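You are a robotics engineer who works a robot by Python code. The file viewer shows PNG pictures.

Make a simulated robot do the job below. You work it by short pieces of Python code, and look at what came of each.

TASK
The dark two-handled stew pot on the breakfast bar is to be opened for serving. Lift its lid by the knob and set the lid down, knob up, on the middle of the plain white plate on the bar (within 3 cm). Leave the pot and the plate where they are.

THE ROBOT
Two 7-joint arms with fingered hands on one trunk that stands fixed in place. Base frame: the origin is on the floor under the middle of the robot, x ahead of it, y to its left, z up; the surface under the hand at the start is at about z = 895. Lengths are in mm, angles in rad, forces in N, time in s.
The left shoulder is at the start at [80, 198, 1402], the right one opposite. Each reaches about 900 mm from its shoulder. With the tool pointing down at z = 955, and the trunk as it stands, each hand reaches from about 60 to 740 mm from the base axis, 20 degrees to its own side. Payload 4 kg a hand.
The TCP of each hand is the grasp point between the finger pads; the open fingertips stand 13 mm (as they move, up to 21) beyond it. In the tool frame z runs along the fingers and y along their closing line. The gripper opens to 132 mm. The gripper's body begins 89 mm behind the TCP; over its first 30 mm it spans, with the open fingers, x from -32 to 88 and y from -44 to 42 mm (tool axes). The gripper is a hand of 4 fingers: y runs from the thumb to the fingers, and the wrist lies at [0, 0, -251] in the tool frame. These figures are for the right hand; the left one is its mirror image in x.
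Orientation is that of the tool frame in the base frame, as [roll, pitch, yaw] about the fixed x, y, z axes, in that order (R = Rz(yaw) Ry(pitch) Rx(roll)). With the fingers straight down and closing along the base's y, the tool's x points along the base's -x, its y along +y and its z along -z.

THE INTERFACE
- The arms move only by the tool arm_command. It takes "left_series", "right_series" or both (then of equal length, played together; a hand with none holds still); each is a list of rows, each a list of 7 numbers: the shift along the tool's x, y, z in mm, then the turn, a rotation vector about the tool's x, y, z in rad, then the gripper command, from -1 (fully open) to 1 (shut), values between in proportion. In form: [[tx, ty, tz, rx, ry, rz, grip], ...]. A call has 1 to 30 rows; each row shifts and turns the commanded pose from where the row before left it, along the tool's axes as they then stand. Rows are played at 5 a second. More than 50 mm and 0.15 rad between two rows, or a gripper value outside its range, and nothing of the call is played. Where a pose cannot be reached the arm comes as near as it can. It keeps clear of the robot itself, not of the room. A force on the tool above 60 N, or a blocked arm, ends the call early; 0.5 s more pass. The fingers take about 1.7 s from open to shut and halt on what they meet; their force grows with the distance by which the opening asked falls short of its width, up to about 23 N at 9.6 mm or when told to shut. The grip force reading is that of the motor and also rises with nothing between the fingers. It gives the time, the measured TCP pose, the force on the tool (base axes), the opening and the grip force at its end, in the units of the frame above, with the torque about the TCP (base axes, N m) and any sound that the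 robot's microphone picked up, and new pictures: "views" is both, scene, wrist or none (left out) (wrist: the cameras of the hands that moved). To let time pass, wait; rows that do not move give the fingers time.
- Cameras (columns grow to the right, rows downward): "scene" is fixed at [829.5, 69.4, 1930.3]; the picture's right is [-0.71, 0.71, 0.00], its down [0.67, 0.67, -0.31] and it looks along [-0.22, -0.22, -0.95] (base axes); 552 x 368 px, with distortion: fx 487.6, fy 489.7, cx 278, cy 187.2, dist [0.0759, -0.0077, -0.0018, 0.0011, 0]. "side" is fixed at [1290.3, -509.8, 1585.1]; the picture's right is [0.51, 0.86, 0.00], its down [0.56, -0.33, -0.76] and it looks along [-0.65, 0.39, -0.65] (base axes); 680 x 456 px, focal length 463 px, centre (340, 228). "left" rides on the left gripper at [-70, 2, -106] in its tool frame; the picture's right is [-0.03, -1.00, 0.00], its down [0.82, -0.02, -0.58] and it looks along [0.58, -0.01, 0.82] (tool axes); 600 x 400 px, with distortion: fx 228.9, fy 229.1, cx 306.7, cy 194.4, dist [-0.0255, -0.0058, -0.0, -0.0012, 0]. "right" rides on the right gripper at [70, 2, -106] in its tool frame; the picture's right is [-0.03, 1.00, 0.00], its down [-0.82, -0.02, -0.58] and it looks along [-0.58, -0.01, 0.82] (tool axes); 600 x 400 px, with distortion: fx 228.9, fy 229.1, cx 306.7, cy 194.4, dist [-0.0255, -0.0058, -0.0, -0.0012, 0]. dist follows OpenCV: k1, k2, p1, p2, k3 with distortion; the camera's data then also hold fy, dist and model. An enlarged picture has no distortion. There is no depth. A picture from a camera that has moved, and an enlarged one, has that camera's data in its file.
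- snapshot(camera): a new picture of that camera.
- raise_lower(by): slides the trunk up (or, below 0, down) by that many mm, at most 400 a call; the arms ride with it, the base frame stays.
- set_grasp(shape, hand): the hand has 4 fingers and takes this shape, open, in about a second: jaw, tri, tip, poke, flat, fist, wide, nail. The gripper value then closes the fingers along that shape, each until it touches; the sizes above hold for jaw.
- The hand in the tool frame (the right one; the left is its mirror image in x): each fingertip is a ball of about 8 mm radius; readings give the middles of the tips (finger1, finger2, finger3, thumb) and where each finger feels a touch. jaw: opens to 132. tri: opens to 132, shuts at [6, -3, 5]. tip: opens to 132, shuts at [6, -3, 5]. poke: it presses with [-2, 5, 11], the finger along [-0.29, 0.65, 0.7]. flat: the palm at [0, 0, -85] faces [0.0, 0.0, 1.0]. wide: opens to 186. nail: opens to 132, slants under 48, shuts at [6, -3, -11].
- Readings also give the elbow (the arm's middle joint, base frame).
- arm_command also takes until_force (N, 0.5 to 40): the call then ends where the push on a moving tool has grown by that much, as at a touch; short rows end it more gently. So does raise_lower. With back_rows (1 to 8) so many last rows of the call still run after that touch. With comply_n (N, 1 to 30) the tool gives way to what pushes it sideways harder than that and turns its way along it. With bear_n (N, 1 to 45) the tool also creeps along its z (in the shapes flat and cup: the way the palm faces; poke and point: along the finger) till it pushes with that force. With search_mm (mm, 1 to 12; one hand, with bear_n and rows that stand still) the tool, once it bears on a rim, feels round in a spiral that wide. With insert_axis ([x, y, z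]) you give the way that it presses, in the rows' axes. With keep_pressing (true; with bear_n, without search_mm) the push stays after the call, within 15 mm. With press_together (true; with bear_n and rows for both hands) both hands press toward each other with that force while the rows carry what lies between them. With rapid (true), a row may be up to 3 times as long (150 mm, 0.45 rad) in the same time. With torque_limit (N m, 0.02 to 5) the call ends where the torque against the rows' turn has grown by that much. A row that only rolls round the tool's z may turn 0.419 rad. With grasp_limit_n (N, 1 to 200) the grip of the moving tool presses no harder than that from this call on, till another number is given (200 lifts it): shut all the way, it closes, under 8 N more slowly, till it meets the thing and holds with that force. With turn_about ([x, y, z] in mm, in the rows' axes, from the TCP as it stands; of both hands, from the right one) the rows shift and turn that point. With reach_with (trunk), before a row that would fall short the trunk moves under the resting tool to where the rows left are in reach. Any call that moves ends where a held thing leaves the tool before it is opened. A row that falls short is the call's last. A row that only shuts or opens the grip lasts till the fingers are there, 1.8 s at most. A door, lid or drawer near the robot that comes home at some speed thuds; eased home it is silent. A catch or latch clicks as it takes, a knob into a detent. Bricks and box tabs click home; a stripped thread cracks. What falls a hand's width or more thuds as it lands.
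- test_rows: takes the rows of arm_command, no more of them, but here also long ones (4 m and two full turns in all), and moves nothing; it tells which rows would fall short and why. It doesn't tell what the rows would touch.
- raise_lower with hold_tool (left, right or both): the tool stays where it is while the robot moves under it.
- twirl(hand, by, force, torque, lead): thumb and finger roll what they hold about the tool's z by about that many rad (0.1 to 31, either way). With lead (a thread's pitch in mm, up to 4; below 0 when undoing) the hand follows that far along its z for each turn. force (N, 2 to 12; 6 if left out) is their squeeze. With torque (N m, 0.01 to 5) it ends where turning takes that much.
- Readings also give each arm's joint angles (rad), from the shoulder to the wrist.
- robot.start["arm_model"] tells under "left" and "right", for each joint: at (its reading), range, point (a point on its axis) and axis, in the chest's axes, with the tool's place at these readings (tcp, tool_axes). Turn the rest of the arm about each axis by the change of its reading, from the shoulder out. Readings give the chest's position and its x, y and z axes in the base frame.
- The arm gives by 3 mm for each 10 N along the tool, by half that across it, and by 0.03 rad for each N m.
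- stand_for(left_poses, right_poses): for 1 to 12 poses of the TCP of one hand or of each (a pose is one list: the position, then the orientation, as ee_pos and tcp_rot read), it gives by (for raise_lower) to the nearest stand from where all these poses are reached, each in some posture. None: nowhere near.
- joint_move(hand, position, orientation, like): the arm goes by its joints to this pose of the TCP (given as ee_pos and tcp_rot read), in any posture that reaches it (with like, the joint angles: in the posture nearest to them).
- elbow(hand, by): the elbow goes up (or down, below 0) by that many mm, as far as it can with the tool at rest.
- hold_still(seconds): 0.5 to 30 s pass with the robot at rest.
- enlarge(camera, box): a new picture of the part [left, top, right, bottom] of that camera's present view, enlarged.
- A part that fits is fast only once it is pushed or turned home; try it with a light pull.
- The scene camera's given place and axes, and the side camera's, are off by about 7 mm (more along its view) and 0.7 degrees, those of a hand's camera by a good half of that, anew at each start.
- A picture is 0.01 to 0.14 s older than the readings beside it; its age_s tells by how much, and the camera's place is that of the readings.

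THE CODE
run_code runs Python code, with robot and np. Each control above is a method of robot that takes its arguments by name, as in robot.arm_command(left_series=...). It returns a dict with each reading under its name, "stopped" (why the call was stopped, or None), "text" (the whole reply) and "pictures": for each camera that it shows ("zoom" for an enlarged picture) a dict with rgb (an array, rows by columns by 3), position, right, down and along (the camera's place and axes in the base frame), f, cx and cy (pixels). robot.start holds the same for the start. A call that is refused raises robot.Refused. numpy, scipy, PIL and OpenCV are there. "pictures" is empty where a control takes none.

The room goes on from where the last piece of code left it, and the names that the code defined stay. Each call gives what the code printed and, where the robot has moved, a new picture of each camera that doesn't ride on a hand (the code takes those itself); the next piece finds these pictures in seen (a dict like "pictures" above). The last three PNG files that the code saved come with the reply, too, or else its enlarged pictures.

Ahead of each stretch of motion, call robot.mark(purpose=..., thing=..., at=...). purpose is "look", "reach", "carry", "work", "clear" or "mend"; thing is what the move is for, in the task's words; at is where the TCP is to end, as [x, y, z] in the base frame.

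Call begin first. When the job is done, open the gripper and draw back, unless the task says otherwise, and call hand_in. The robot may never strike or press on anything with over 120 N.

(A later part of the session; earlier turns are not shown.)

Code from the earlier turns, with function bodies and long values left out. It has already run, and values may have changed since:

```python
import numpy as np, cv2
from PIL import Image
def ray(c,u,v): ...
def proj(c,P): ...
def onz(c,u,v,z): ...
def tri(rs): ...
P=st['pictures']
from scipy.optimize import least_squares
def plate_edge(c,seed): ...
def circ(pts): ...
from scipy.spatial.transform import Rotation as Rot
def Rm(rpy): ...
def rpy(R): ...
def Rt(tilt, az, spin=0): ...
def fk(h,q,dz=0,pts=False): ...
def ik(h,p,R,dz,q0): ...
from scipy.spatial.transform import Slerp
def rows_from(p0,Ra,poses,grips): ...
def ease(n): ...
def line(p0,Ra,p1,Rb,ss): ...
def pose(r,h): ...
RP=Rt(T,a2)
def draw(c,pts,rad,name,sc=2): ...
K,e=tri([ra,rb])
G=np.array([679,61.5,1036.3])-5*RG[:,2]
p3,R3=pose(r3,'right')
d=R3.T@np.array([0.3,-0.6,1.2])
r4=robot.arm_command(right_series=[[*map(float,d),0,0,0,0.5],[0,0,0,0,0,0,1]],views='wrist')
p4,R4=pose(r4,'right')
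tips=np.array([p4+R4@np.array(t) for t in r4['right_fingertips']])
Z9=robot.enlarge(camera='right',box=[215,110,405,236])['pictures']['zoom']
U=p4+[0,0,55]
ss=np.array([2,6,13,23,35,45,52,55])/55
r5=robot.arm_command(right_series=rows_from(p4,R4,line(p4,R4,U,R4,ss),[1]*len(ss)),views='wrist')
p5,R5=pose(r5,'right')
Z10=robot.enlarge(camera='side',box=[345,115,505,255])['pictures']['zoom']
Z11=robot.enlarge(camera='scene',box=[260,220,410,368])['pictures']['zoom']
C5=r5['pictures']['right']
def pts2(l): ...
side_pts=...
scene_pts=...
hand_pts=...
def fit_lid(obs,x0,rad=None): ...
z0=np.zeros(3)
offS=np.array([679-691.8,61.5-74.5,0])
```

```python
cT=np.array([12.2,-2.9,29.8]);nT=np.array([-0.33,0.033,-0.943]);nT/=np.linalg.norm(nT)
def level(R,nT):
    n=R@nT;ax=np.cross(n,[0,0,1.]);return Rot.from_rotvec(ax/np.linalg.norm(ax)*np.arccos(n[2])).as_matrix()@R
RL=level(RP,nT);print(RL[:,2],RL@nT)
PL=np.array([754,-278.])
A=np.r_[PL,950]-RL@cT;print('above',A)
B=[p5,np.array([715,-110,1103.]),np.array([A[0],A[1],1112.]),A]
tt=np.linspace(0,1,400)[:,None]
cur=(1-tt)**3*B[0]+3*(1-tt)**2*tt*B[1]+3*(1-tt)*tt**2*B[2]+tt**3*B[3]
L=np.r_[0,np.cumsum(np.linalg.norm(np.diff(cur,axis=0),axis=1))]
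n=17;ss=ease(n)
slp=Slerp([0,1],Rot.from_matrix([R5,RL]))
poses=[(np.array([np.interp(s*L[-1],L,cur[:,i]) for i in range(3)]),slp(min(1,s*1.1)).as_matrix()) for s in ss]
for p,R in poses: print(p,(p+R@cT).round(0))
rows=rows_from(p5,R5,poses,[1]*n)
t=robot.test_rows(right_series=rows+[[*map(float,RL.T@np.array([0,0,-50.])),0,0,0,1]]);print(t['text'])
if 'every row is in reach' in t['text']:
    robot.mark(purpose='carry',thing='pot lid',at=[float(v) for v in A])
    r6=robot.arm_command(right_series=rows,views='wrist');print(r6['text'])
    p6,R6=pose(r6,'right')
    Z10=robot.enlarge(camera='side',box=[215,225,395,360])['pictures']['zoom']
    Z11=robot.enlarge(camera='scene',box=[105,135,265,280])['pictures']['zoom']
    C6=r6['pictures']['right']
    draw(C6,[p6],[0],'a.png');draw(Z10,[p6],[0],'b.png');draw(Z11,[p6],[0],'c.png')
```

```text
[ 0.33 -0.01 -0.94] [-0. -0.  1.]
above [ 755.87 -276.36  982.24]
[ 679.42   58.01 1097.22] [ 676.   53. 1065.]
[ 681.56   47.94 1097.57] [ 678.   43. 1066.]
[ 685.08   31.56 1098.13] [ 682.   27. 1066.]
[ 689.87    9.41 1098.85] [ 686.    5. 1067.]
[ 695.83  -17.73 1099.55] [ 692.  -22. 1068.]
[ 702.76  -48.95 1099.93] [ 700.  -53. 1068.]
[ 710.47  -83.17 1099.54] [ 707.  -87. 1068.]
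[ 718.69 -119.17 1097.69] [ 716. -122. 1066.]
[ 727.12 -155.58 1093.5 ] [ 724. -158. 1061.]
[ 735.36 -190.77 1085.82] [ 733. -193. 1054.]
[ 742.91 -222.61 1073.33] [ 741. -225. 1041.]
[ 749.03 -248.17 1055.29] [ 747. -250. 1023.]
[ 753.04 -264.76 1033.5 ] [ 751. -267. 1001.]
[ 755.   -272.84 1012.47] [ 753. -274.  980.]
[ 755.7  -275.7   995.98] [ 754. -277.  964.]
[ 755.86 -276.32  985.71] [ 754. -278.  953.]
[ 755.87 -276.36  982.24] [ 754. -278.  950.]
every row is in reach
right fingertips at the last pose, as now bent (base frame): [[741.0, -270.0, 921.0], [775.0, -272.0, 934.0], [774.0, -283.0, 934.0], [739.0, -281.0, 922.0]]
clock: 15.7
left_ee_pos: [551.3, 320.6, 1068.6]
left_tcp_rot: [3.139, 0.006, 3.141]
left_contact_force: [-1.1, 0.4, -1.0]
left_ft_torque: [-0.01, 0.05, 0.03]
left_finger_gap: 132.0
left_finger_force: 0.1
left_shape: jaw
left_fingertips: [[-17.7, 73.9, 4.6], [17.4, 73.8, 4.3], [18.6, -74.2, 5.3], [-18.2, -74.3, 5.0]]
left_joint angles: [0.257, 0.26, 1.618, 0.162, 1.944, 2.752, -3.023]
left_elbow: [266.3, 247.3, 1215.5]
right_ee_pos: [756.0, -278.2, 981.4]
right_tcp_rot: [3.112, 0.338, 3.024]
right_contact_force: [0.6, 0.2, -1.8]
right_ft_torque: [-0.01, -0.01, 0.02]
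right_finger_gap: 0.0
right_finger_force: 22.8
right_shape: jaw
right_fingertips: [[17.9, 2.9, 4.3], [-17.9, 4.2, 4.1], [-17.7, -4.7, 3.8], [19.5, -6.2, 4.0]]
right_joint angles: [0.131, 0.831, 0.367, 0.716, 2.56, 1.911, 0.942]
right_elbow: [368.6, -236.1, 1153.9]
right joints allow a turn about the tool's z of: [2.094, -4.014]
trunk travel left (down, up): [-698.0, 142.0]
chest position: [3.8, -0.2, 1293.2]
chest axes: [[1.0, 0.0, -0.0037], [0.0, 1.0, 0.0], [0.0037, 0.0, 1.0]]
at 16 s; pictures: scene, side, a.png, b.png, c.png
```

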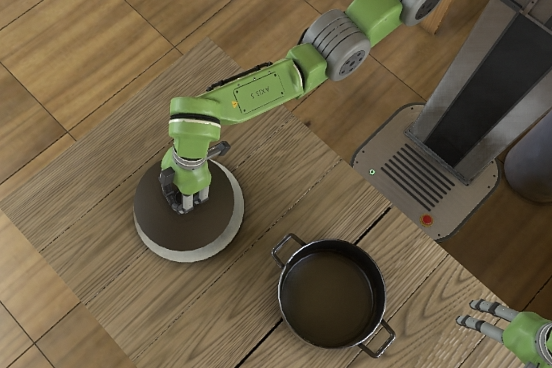

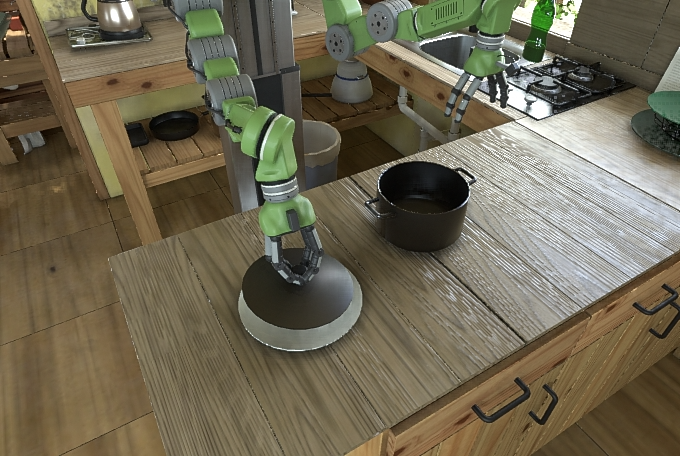

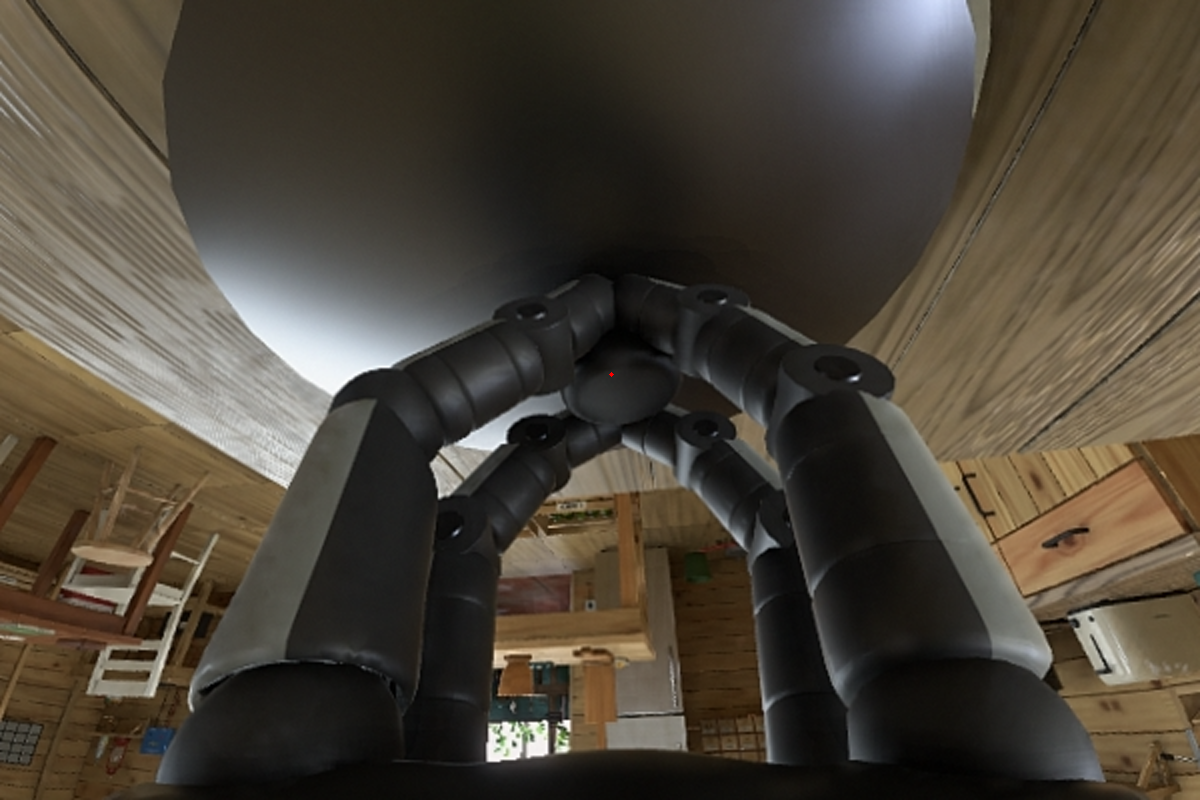

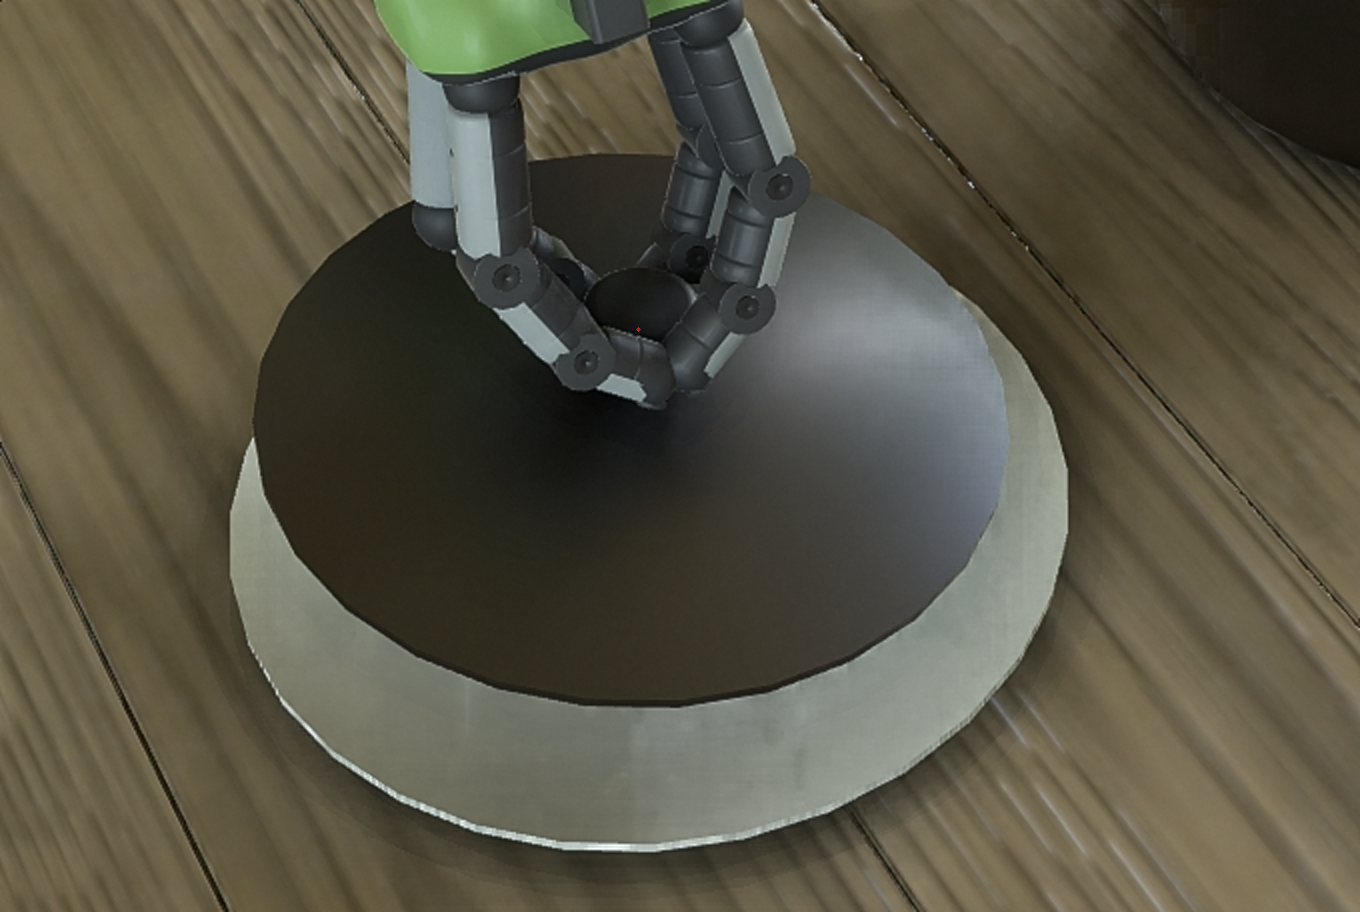

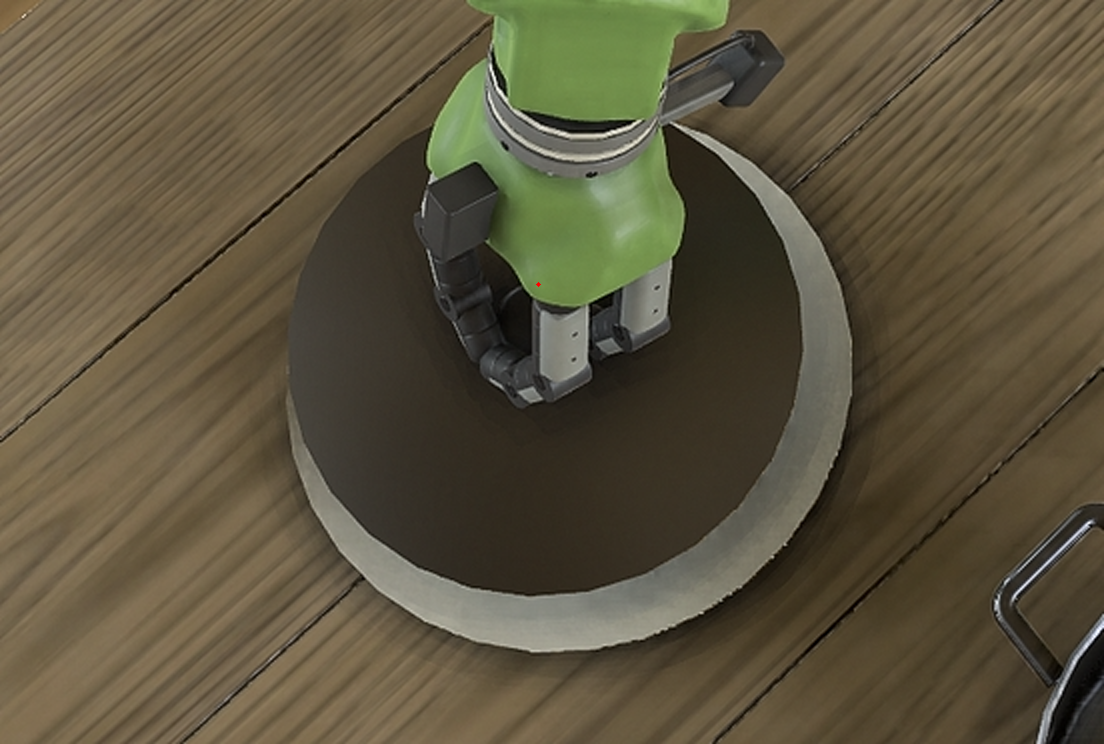

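```python
side_pts=pts2([(253,425),(260,365),(287,306),(335,252),(400,208),(535,160),(600,153),(660,155),(820,197),(890,232),(950,285),(993,355),(1009,430),(998,498),(968,560),(918,615),(850,657),(770,687),(680,701),(585,700),(497,685),(415,653),(347,607),(296,553),(265,492)])
scene_pts=pts2([(288,360),(296,285),(322,225),(365,172),(425,130),(675,126),(720,160),(765,212),(795,275),(803,350),(792,415),(768,468),(725,520),(680,555),(620,583),(550,595),(475,588),(410,562),(355,518),(315,462),(295,410)])
hand_pts=pts2([(181,5),(164,80),(172,185),(205,270),(255,335),(325,392),(460,445),(740,413),(845,342),(915,265),(955,190),(974,110),(973,30)])
pl_side=pts2([(230,550),(246,450),(245,645),(282,702),(335,755),(400,797),(478,828),(565,844),(660,845),(745,830),(830,805),(905,768),(970,718),(1022,660),(1055,595),(1068,530),(1066,465),(1050,400),(1015,343),(965,297)])
pl_scene=pts2([(286,410),(298,480),(335,545),(390,600),(455,635),(530,651),(610,647),(690,620),(760,570),(815,500),(845,425),(852,350),(835,275),(795,205),(740,155),(690,128)])
for z in (912,915,918):
    print(z,circ(np.array([onz(Z10,u,v,z) for u,v in pl_side])),circ(np.array([onz(Z11,u,v,z) for u,v in pl_scene])))
offS=np.array([-14,-13.5,0])
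for obs in ([(Z10,side_pts,1,z0),(Z11,scene_pts,1,offS),(C6,hand_pts,1,z0)],[(Z10,side_pts,1,z0),(C6,hand_pts,1,z0)],[(Z10,side_pts,1,z0),(Z11,scene_pts,1,offS)]):
    c,nrm,r,e=fit_lid(obs,[754,-278,950,0.,0.0,102.5])
    print(c,nrm,r,e,'tilt',np.degrees(np.arccos(nrm[2])),'az',np.degrees(np.arctan2(nrm[1],nrm[0])),'in tool',R6.T@(c-p6),R6.T@nrm)
```

```text
912 (array([ 752.2, -276.5]), np.float64(117.7), np.float64(0.48)) (array([ 766.8, -266.3]), np.float64(118.3), np.float64(0.27))
915 (array([ 754.6, -277.6]), np.float64(117.1), np.float64(0.48)) (array([ 767. , -265.3]), np.float64(118.0), np.float64(0.27))
918 (array([ 757. , -278.6]), np.float64(116.6), np.float64(0.47)) (array([ 767.2, -264.3]), np.float64(117.6), np.float64(0.27))
[ 753.9  -281.    953.14] [0.02 0.1  0.99] 102.87483400847755 1.4456170732817404 tilt 5.83809311418187 az 80.5565838956954 in tool [11.03 -3.8  25.98] [-0.33  0.13 -0.93]
[ 754.36 -280.18  952.83] [0.02 0.1  0.99] 102.97880029829018 1.5180154115075477 tilt 6.0976298308137 az 80.50564524242999 in tool [10.79 -2.94 26.41] [-0.33  0.13 -0.93]
[ 754.07 -280.79  952.67] [0.02 0.1  0.99] 102.52429219688923 0.9619937808261231 tilt 5.960529894502118 az 79.62262370666834 in tool [11.05 -3.59 26.48] [-0.34  0.13 -0.93]
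at 16 s; pictures: none, as the robot has not moved
```

```python
cT=np.array([11.0,-3.6,26.3]);nT=np.array([-0.335,0.13,-0.933]);nT/=np.linalg.norm(nT)
RL2=level(R6,nT)
c6=p6+R6@cT
zs=[949,944,939,934,929,924,920,917,914,911,908,905,902]
fr=[.15,.4,.65,.85,1]+[1]*8
slp=Slerp([0,1],Rot.from_matrix([R6,RL2]))
poses=[]
for z,f in zip(zs,fr):
    R=slp(f).as_matrix();c=np.r_[c6[:2]*(1-f)+PL*f,z];poses.append((c-R@cT,R))
rows=rows_from(p6,R6,poses,[1]*len(zs))
t=robot.test_rows(right_series=rows);print(t['text'])
if 'every row is in reach' in t['text']:
    robot.mark(purpose='carry',thing='pot lid',at=[float(v) for v in np.r_[PL,912]-RL2@cT])
    r7=robot.arm_command(right_series=rows,until_force=3.0,views='wrist');print(r7['text'])
    p7,R7=pose(r7,'right');print(p7+R7@cT)
    Z10=robot.enlarge(camera='side',box=[215,235,395,360])['pictures']['zoom']
    Z11=robot.enlarge(camera='scene',box=[105,135,265,280])['pictures']['zoom']
    C7=r7['pictures']['right']
    draw(C7,[p7],[0],'a.png');draw(Z10,[p7],[0],'b.png');draw(Z11,[p7],[0],'c.png')
```

```text
every row is in reach
right fingertips at the last pose, as now bent (base frame): [[741.0, -270.0, 921.0], [774.0, -273.0, 934.0], [773.0, -283.0, 933.0], [739.0, -279.0, 920.0]]
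clock: 18.4
left_ee_pos: [551.4, 320.6, 1068.6]
left_tcp_rot: [3.139, 0.006, 3.141]
left_contact_force: [-0.1, 0.5, 0.3]
left_ft_torque: [0.02, -0.01, -0.02]
left_finger_gap: 132.0
left_finger_force: 0.0
left_shape: jaw
left_fingertips: [[-17.7, 73.9, 4.6], [17.4, 73.8, 4.3], [18.6, -74.2, 5.3], [-18.2, -74.3, 5.0]]
left_joint angles: [0.257, 0.262, 1.616, 0.162, 1.944, 2.752, -3.023]
left_elbow: [266.3, 247.3, 1215.5]
right_ee_pos: [755.9, -276.9, 942.9]
right_tcp_rot: [3.001, 0.341, 2.985]
right_contact_force: [1.7, -0.5, -0.3]
right_ft_torque: [0.04, -0.07, -0.01]
right_finger_gap: 0.0
right_finger_force: 22.7
right_shape: jaw
right_fingertips: [[18.2, 3.9, 5.0], [-17.9, 4.2, 4.1], [-17.7, -4.7, 3.8], [19.5, -6.2, 4.0]]
right_joint angles: [0.173, 0.813, 0.297, 0.724, 2.726, 1.801, 0.979]
right_elbow: [362.2, -246.3, 1132.2]
right joints allow a turn about the tool's z of: [1.92, -4.014]
trunk travel left (down, up): [-703.0, 137.0]
chest position: [3.8, -0.3, 1293.1]
chest axes: [[1.0, 0.0, -0.0036], [0.0, 1.0, 0.0001], [0.0036, -0.0001, 1.0]]
stopped in row 11 (right hand): the force on the tool changed by as much as was asked; the commanded pose now lies on the row's line, as far along as the tool got
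[ 754.45 -276.55  914.2 ]
at 18 s; pictures: scene, side, a.png, b.png, c.png
```

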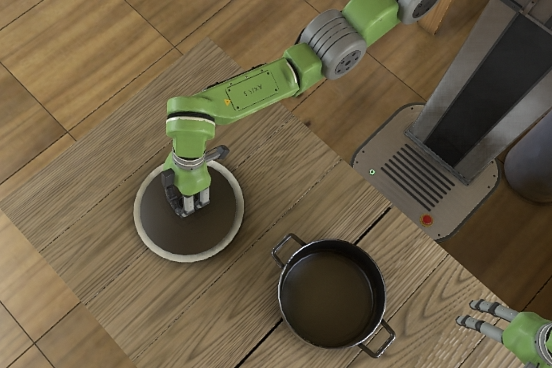

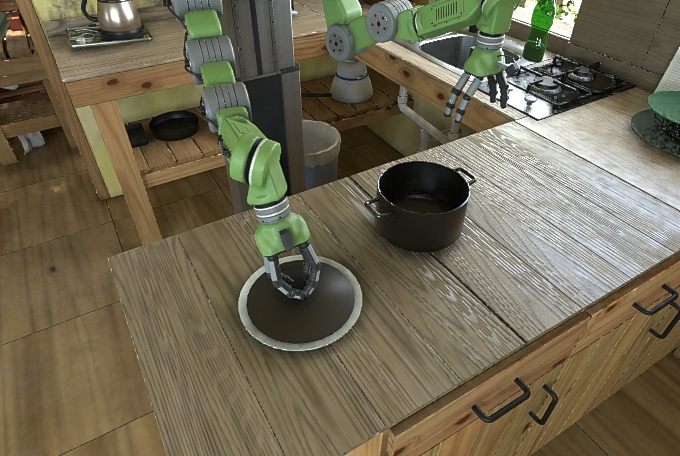

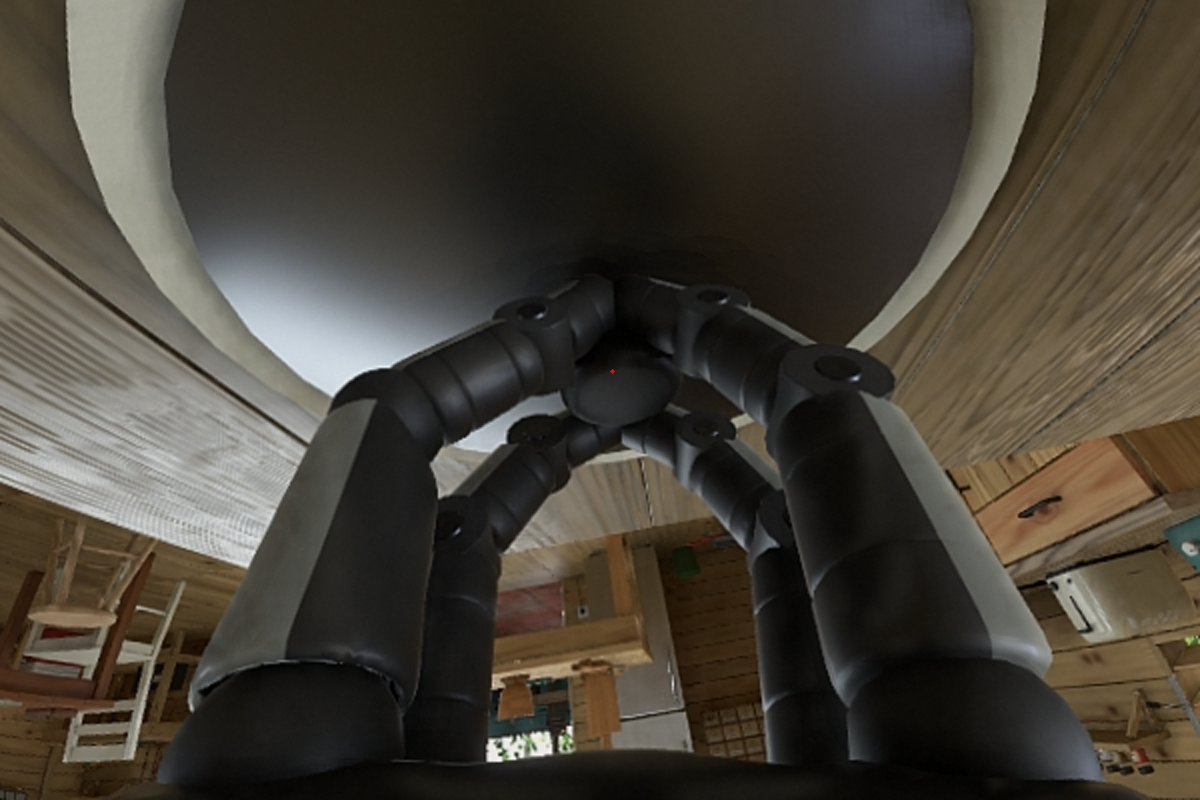

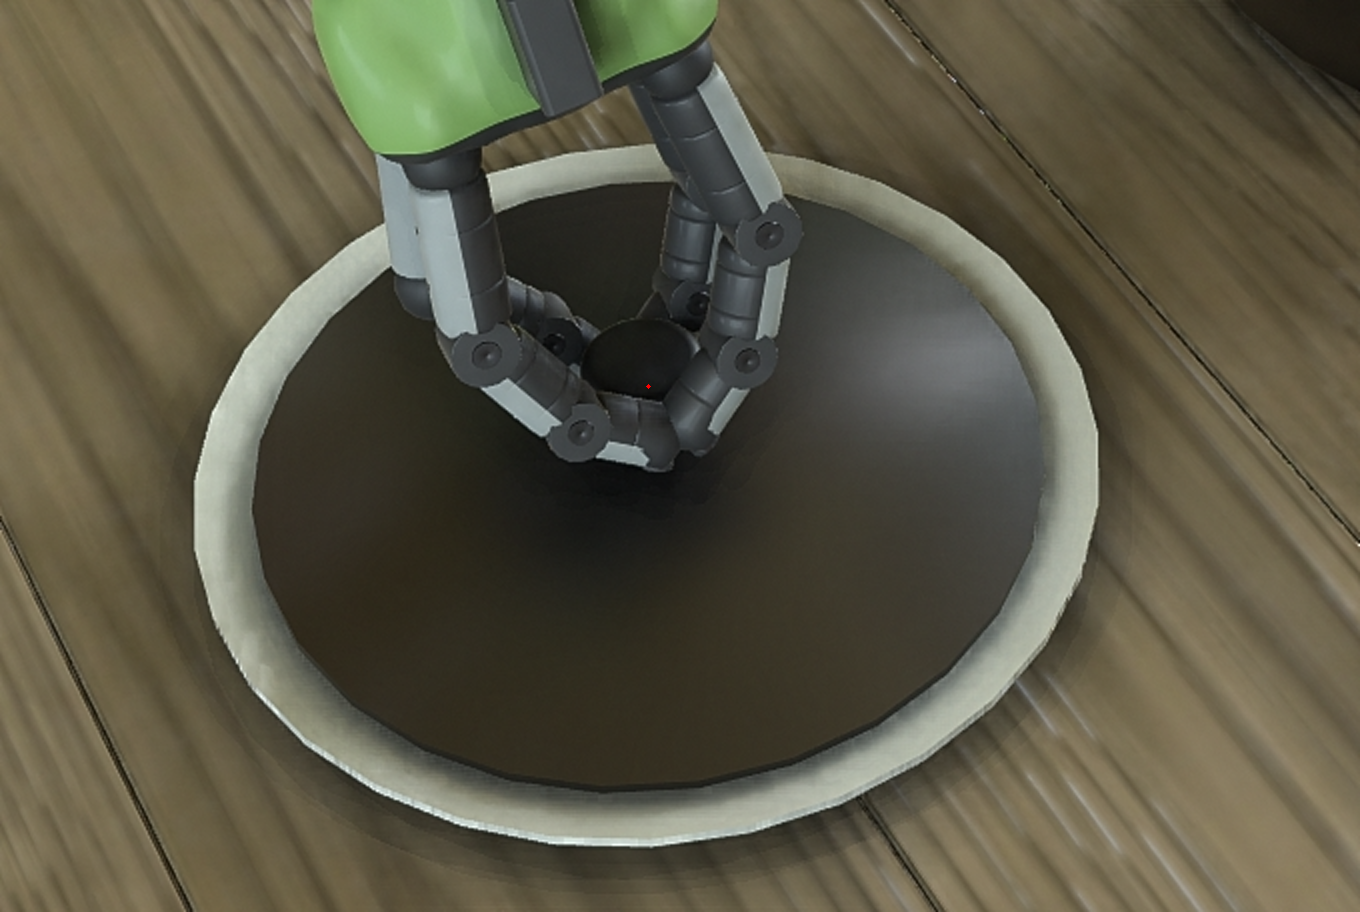

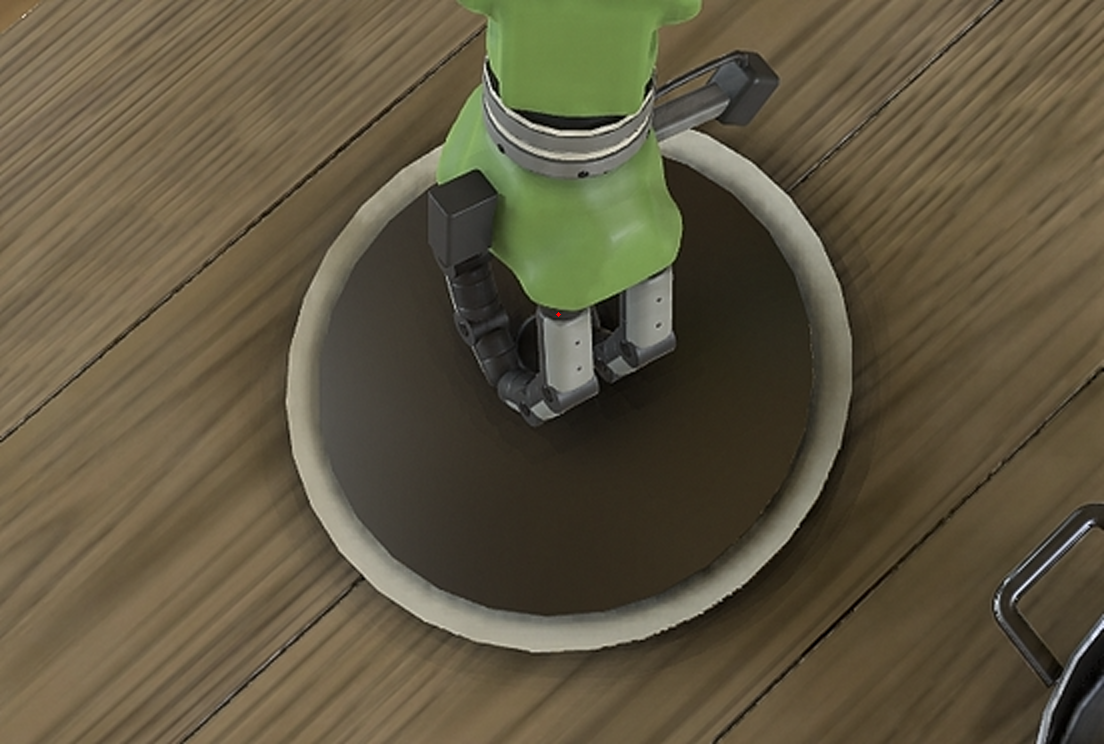

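```python
END=p7+[-95,0,150]
robot.mark(purpose='clear',thing='pot lid',at=[float(v) for v in END])
offs=[(0,0,0.7),(0,0,2),(0,0,2),(0,0,6),(-1,0,15),(-5,0,32),(-16,0,58),(-36,0,88),(-60,0,116),(-80,0,136),(-91,0,146),(-95,0,150)]
gr=[0.78,0.56,0.45,0.25,0.05,-0.17,-0.4,-0.6,-0.8,-1,-1,-1]
rows=rows_from(p7,R7,[(p7+np.array(o),R7) for o in offs],gr)
t=robot.test_rows(right_series=rows);print(t['text'])
if 'every row is in reach' in t['text']:
    r8=robot.arm_command(right_series=rows,views='wrist');print(r8['text'])
    Z10=robot.enlarge(camera='side',box=[215,235,395,360])['pictures']['zoom']
    Z11=robot.enlarge(camera='scene',box=[105,135,265,280])['pictures']['zoom']
    C8=r8['pictures']['right']
    draw(C8,[],[],'a.png');draw(Z10,[],[],'b.png');draw(Z11,[],[],'c.png')
```

```text
every row is in reach
right fingertips at the last pose, as now bent (base frame): [[646.0, -270.0, 1083.0], [679.0, -274.0, 1097.0], [678.0, -284.0, 1095.0], [643.0, -279.0, 1083.0]]
clock: 23.6
left_ee_pos: [551.1, 320.6, 1068.6]
left_tcp_rot: [3.139, 0.006, 3.141]
left_contact_force: [0.4, 0.3, 0.7]
left_ft_torque: [0.02, 0.02, -0.02]
left_finger_gap: 132.0
left_finger_force: 0.1
left_shape: jaw
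left_fingertips: [[-17.7, 73.9, 4.6], [17.4, 73.8, 4.3], [18.6, -74.2, 5.3], [-18.2, -74.3, 5.0]]
left_joint angles: [0.257, 0.264, 1.614, 0.162, 1.946, 2.752, -3.023]
left_elbow: [266.9, 247.5, 1215.1]
right_ee_pos: [659.4, -275.8, 1094.1]
right_tcp_rot: [2.995, 0.338, 2.985]
right_contact_force: [0.1, 0.1, -0.8]
right_ft_torque: [0.0, 0.0, -0.01]
right_finger_gap: 131.5
right_finger_force: 0.1
right_shape: jaw
right_fingertips: [[18.3, 73.4, 5.0], [-18.0, 75.2, 4.7], [-17.1, -74.2, 5.2], [18.3, -73.6, 5.4]]
right_joint angles: [0.204, 0.478, 0.923, 0.906, 2.265, 2.585, 0.541]
right_elbow: [325.2, -246.0, 1150.2]
right joints allow a turn about the tool's z of: [2.618, -3.84]
trunk travel left (down, up): [-703.0, 137.0]
chest position: [3.6, -0.2, 1292.5]
chest axes: [[1.0, 0.0, -0.0031], [0.0, 1.0, 0.0], [0.0031, 0.0, 1.0]]
at 24 s; pictures: scene, side, a.png, b.png, c.png
```

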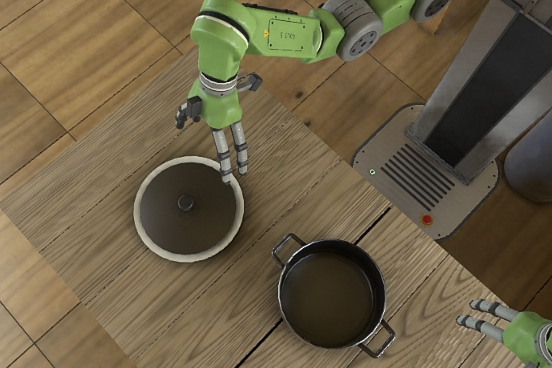

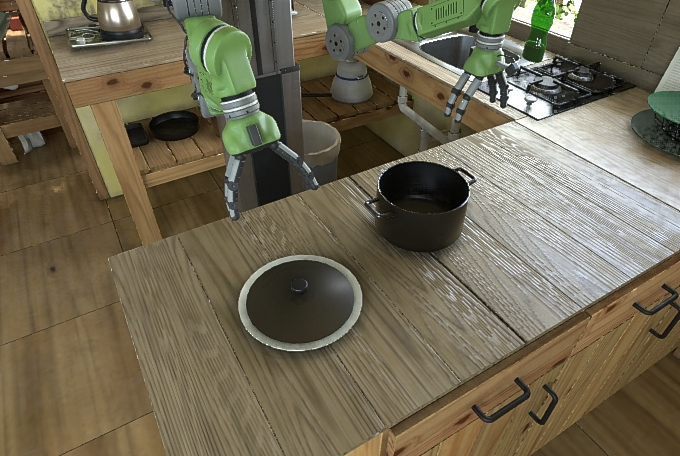

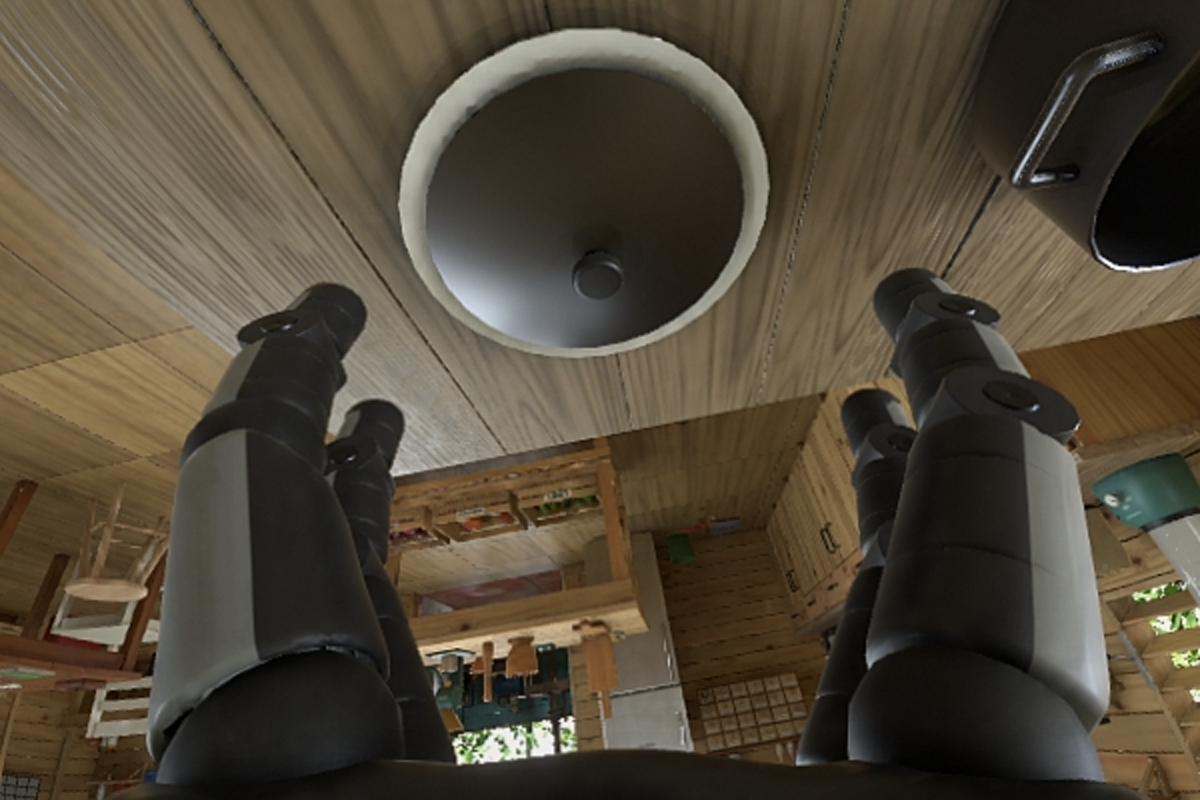

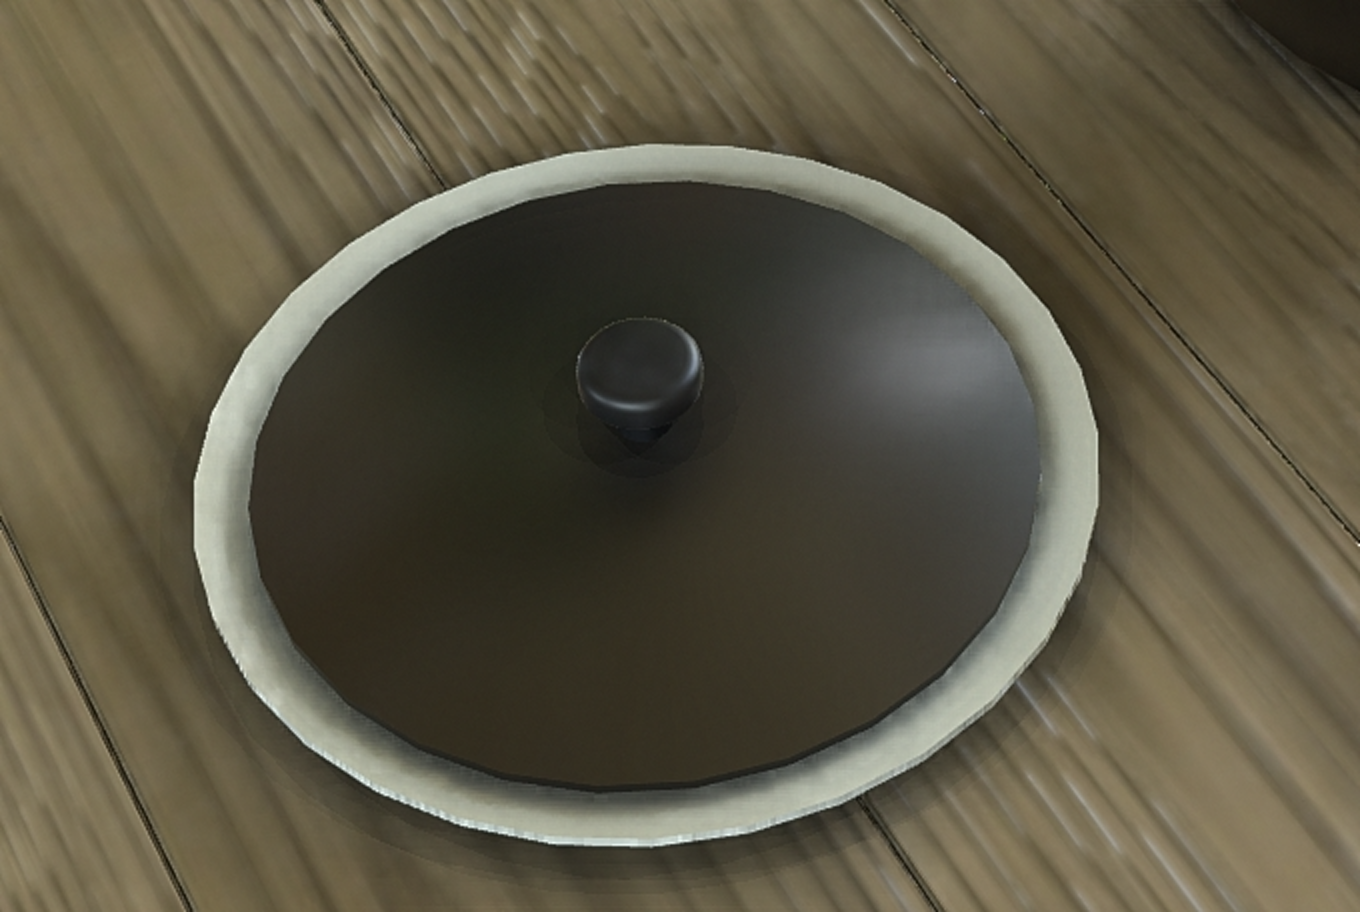

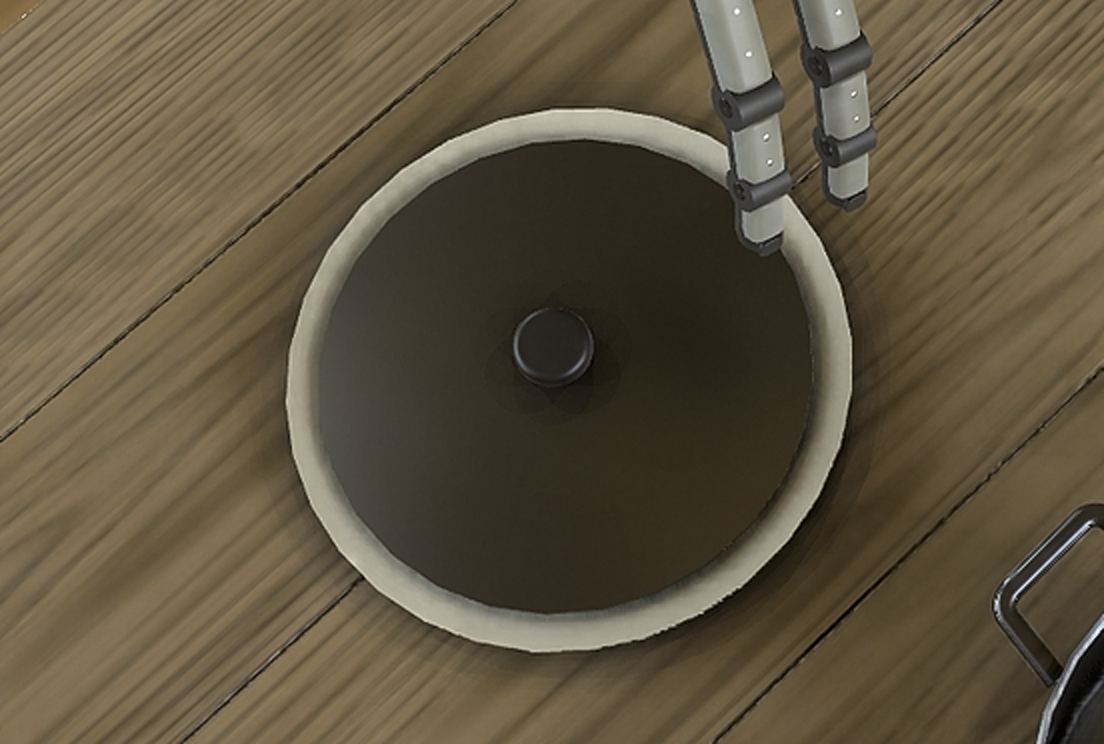

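```python
lid_sc=pts2([(319,400),(326,320),(362,245),(425,182),(505,148),(585,140),(670,157),(800,290),(813,380),(797,460),(748,535),(680,583),(600,610),(520,610),(445,590),(380,540),(335,470)])
print('lid',circ(np.array([onz(Z11,u,v,914) for u,v in lid_sc])),'plate',circ(np.array([onz(Z11,u,v,915) for u,v in pl_scene])))
S=robot.snapshot(camera='scene')['pictures']['scene']
a=P['scene']['rgb'].astype(np.uint8);b=S['rgb'].astype(np.uint8)
Image.fromarray(cv2.resize(np.hstack([a[140:368,120:410],b[140:368,120:410],(a[140:368,120:410]//2+b[140:368,120:410]//2)]),None,fx=2,fy=2,interpolation=cv2.INTER_CUBIC)).save('cmp.png')
```

```text
lid (array([ 767.1, -267. ]), np.float64(103.7), np.float64(1.13)) plate (array([ 767. , -265.3]), np.float64(118.0), np.float64(0.27))
at 24 s; pictures: cmp.png
```

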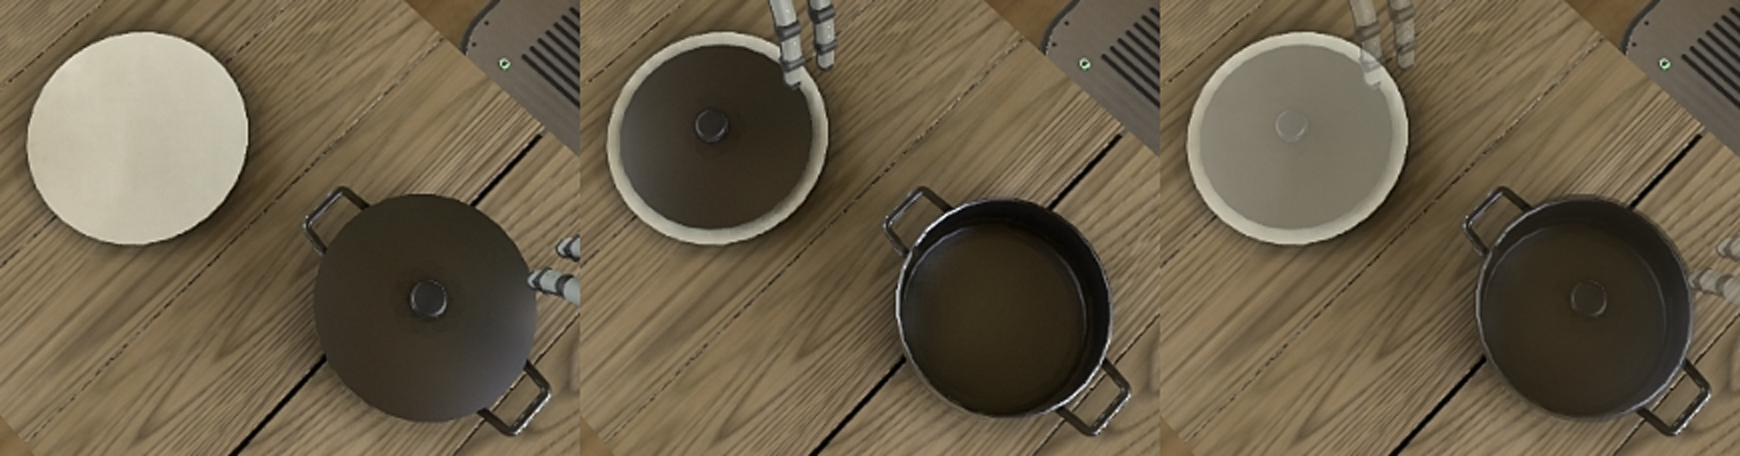

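Request:
hand_in()

```text
Handed in.
```

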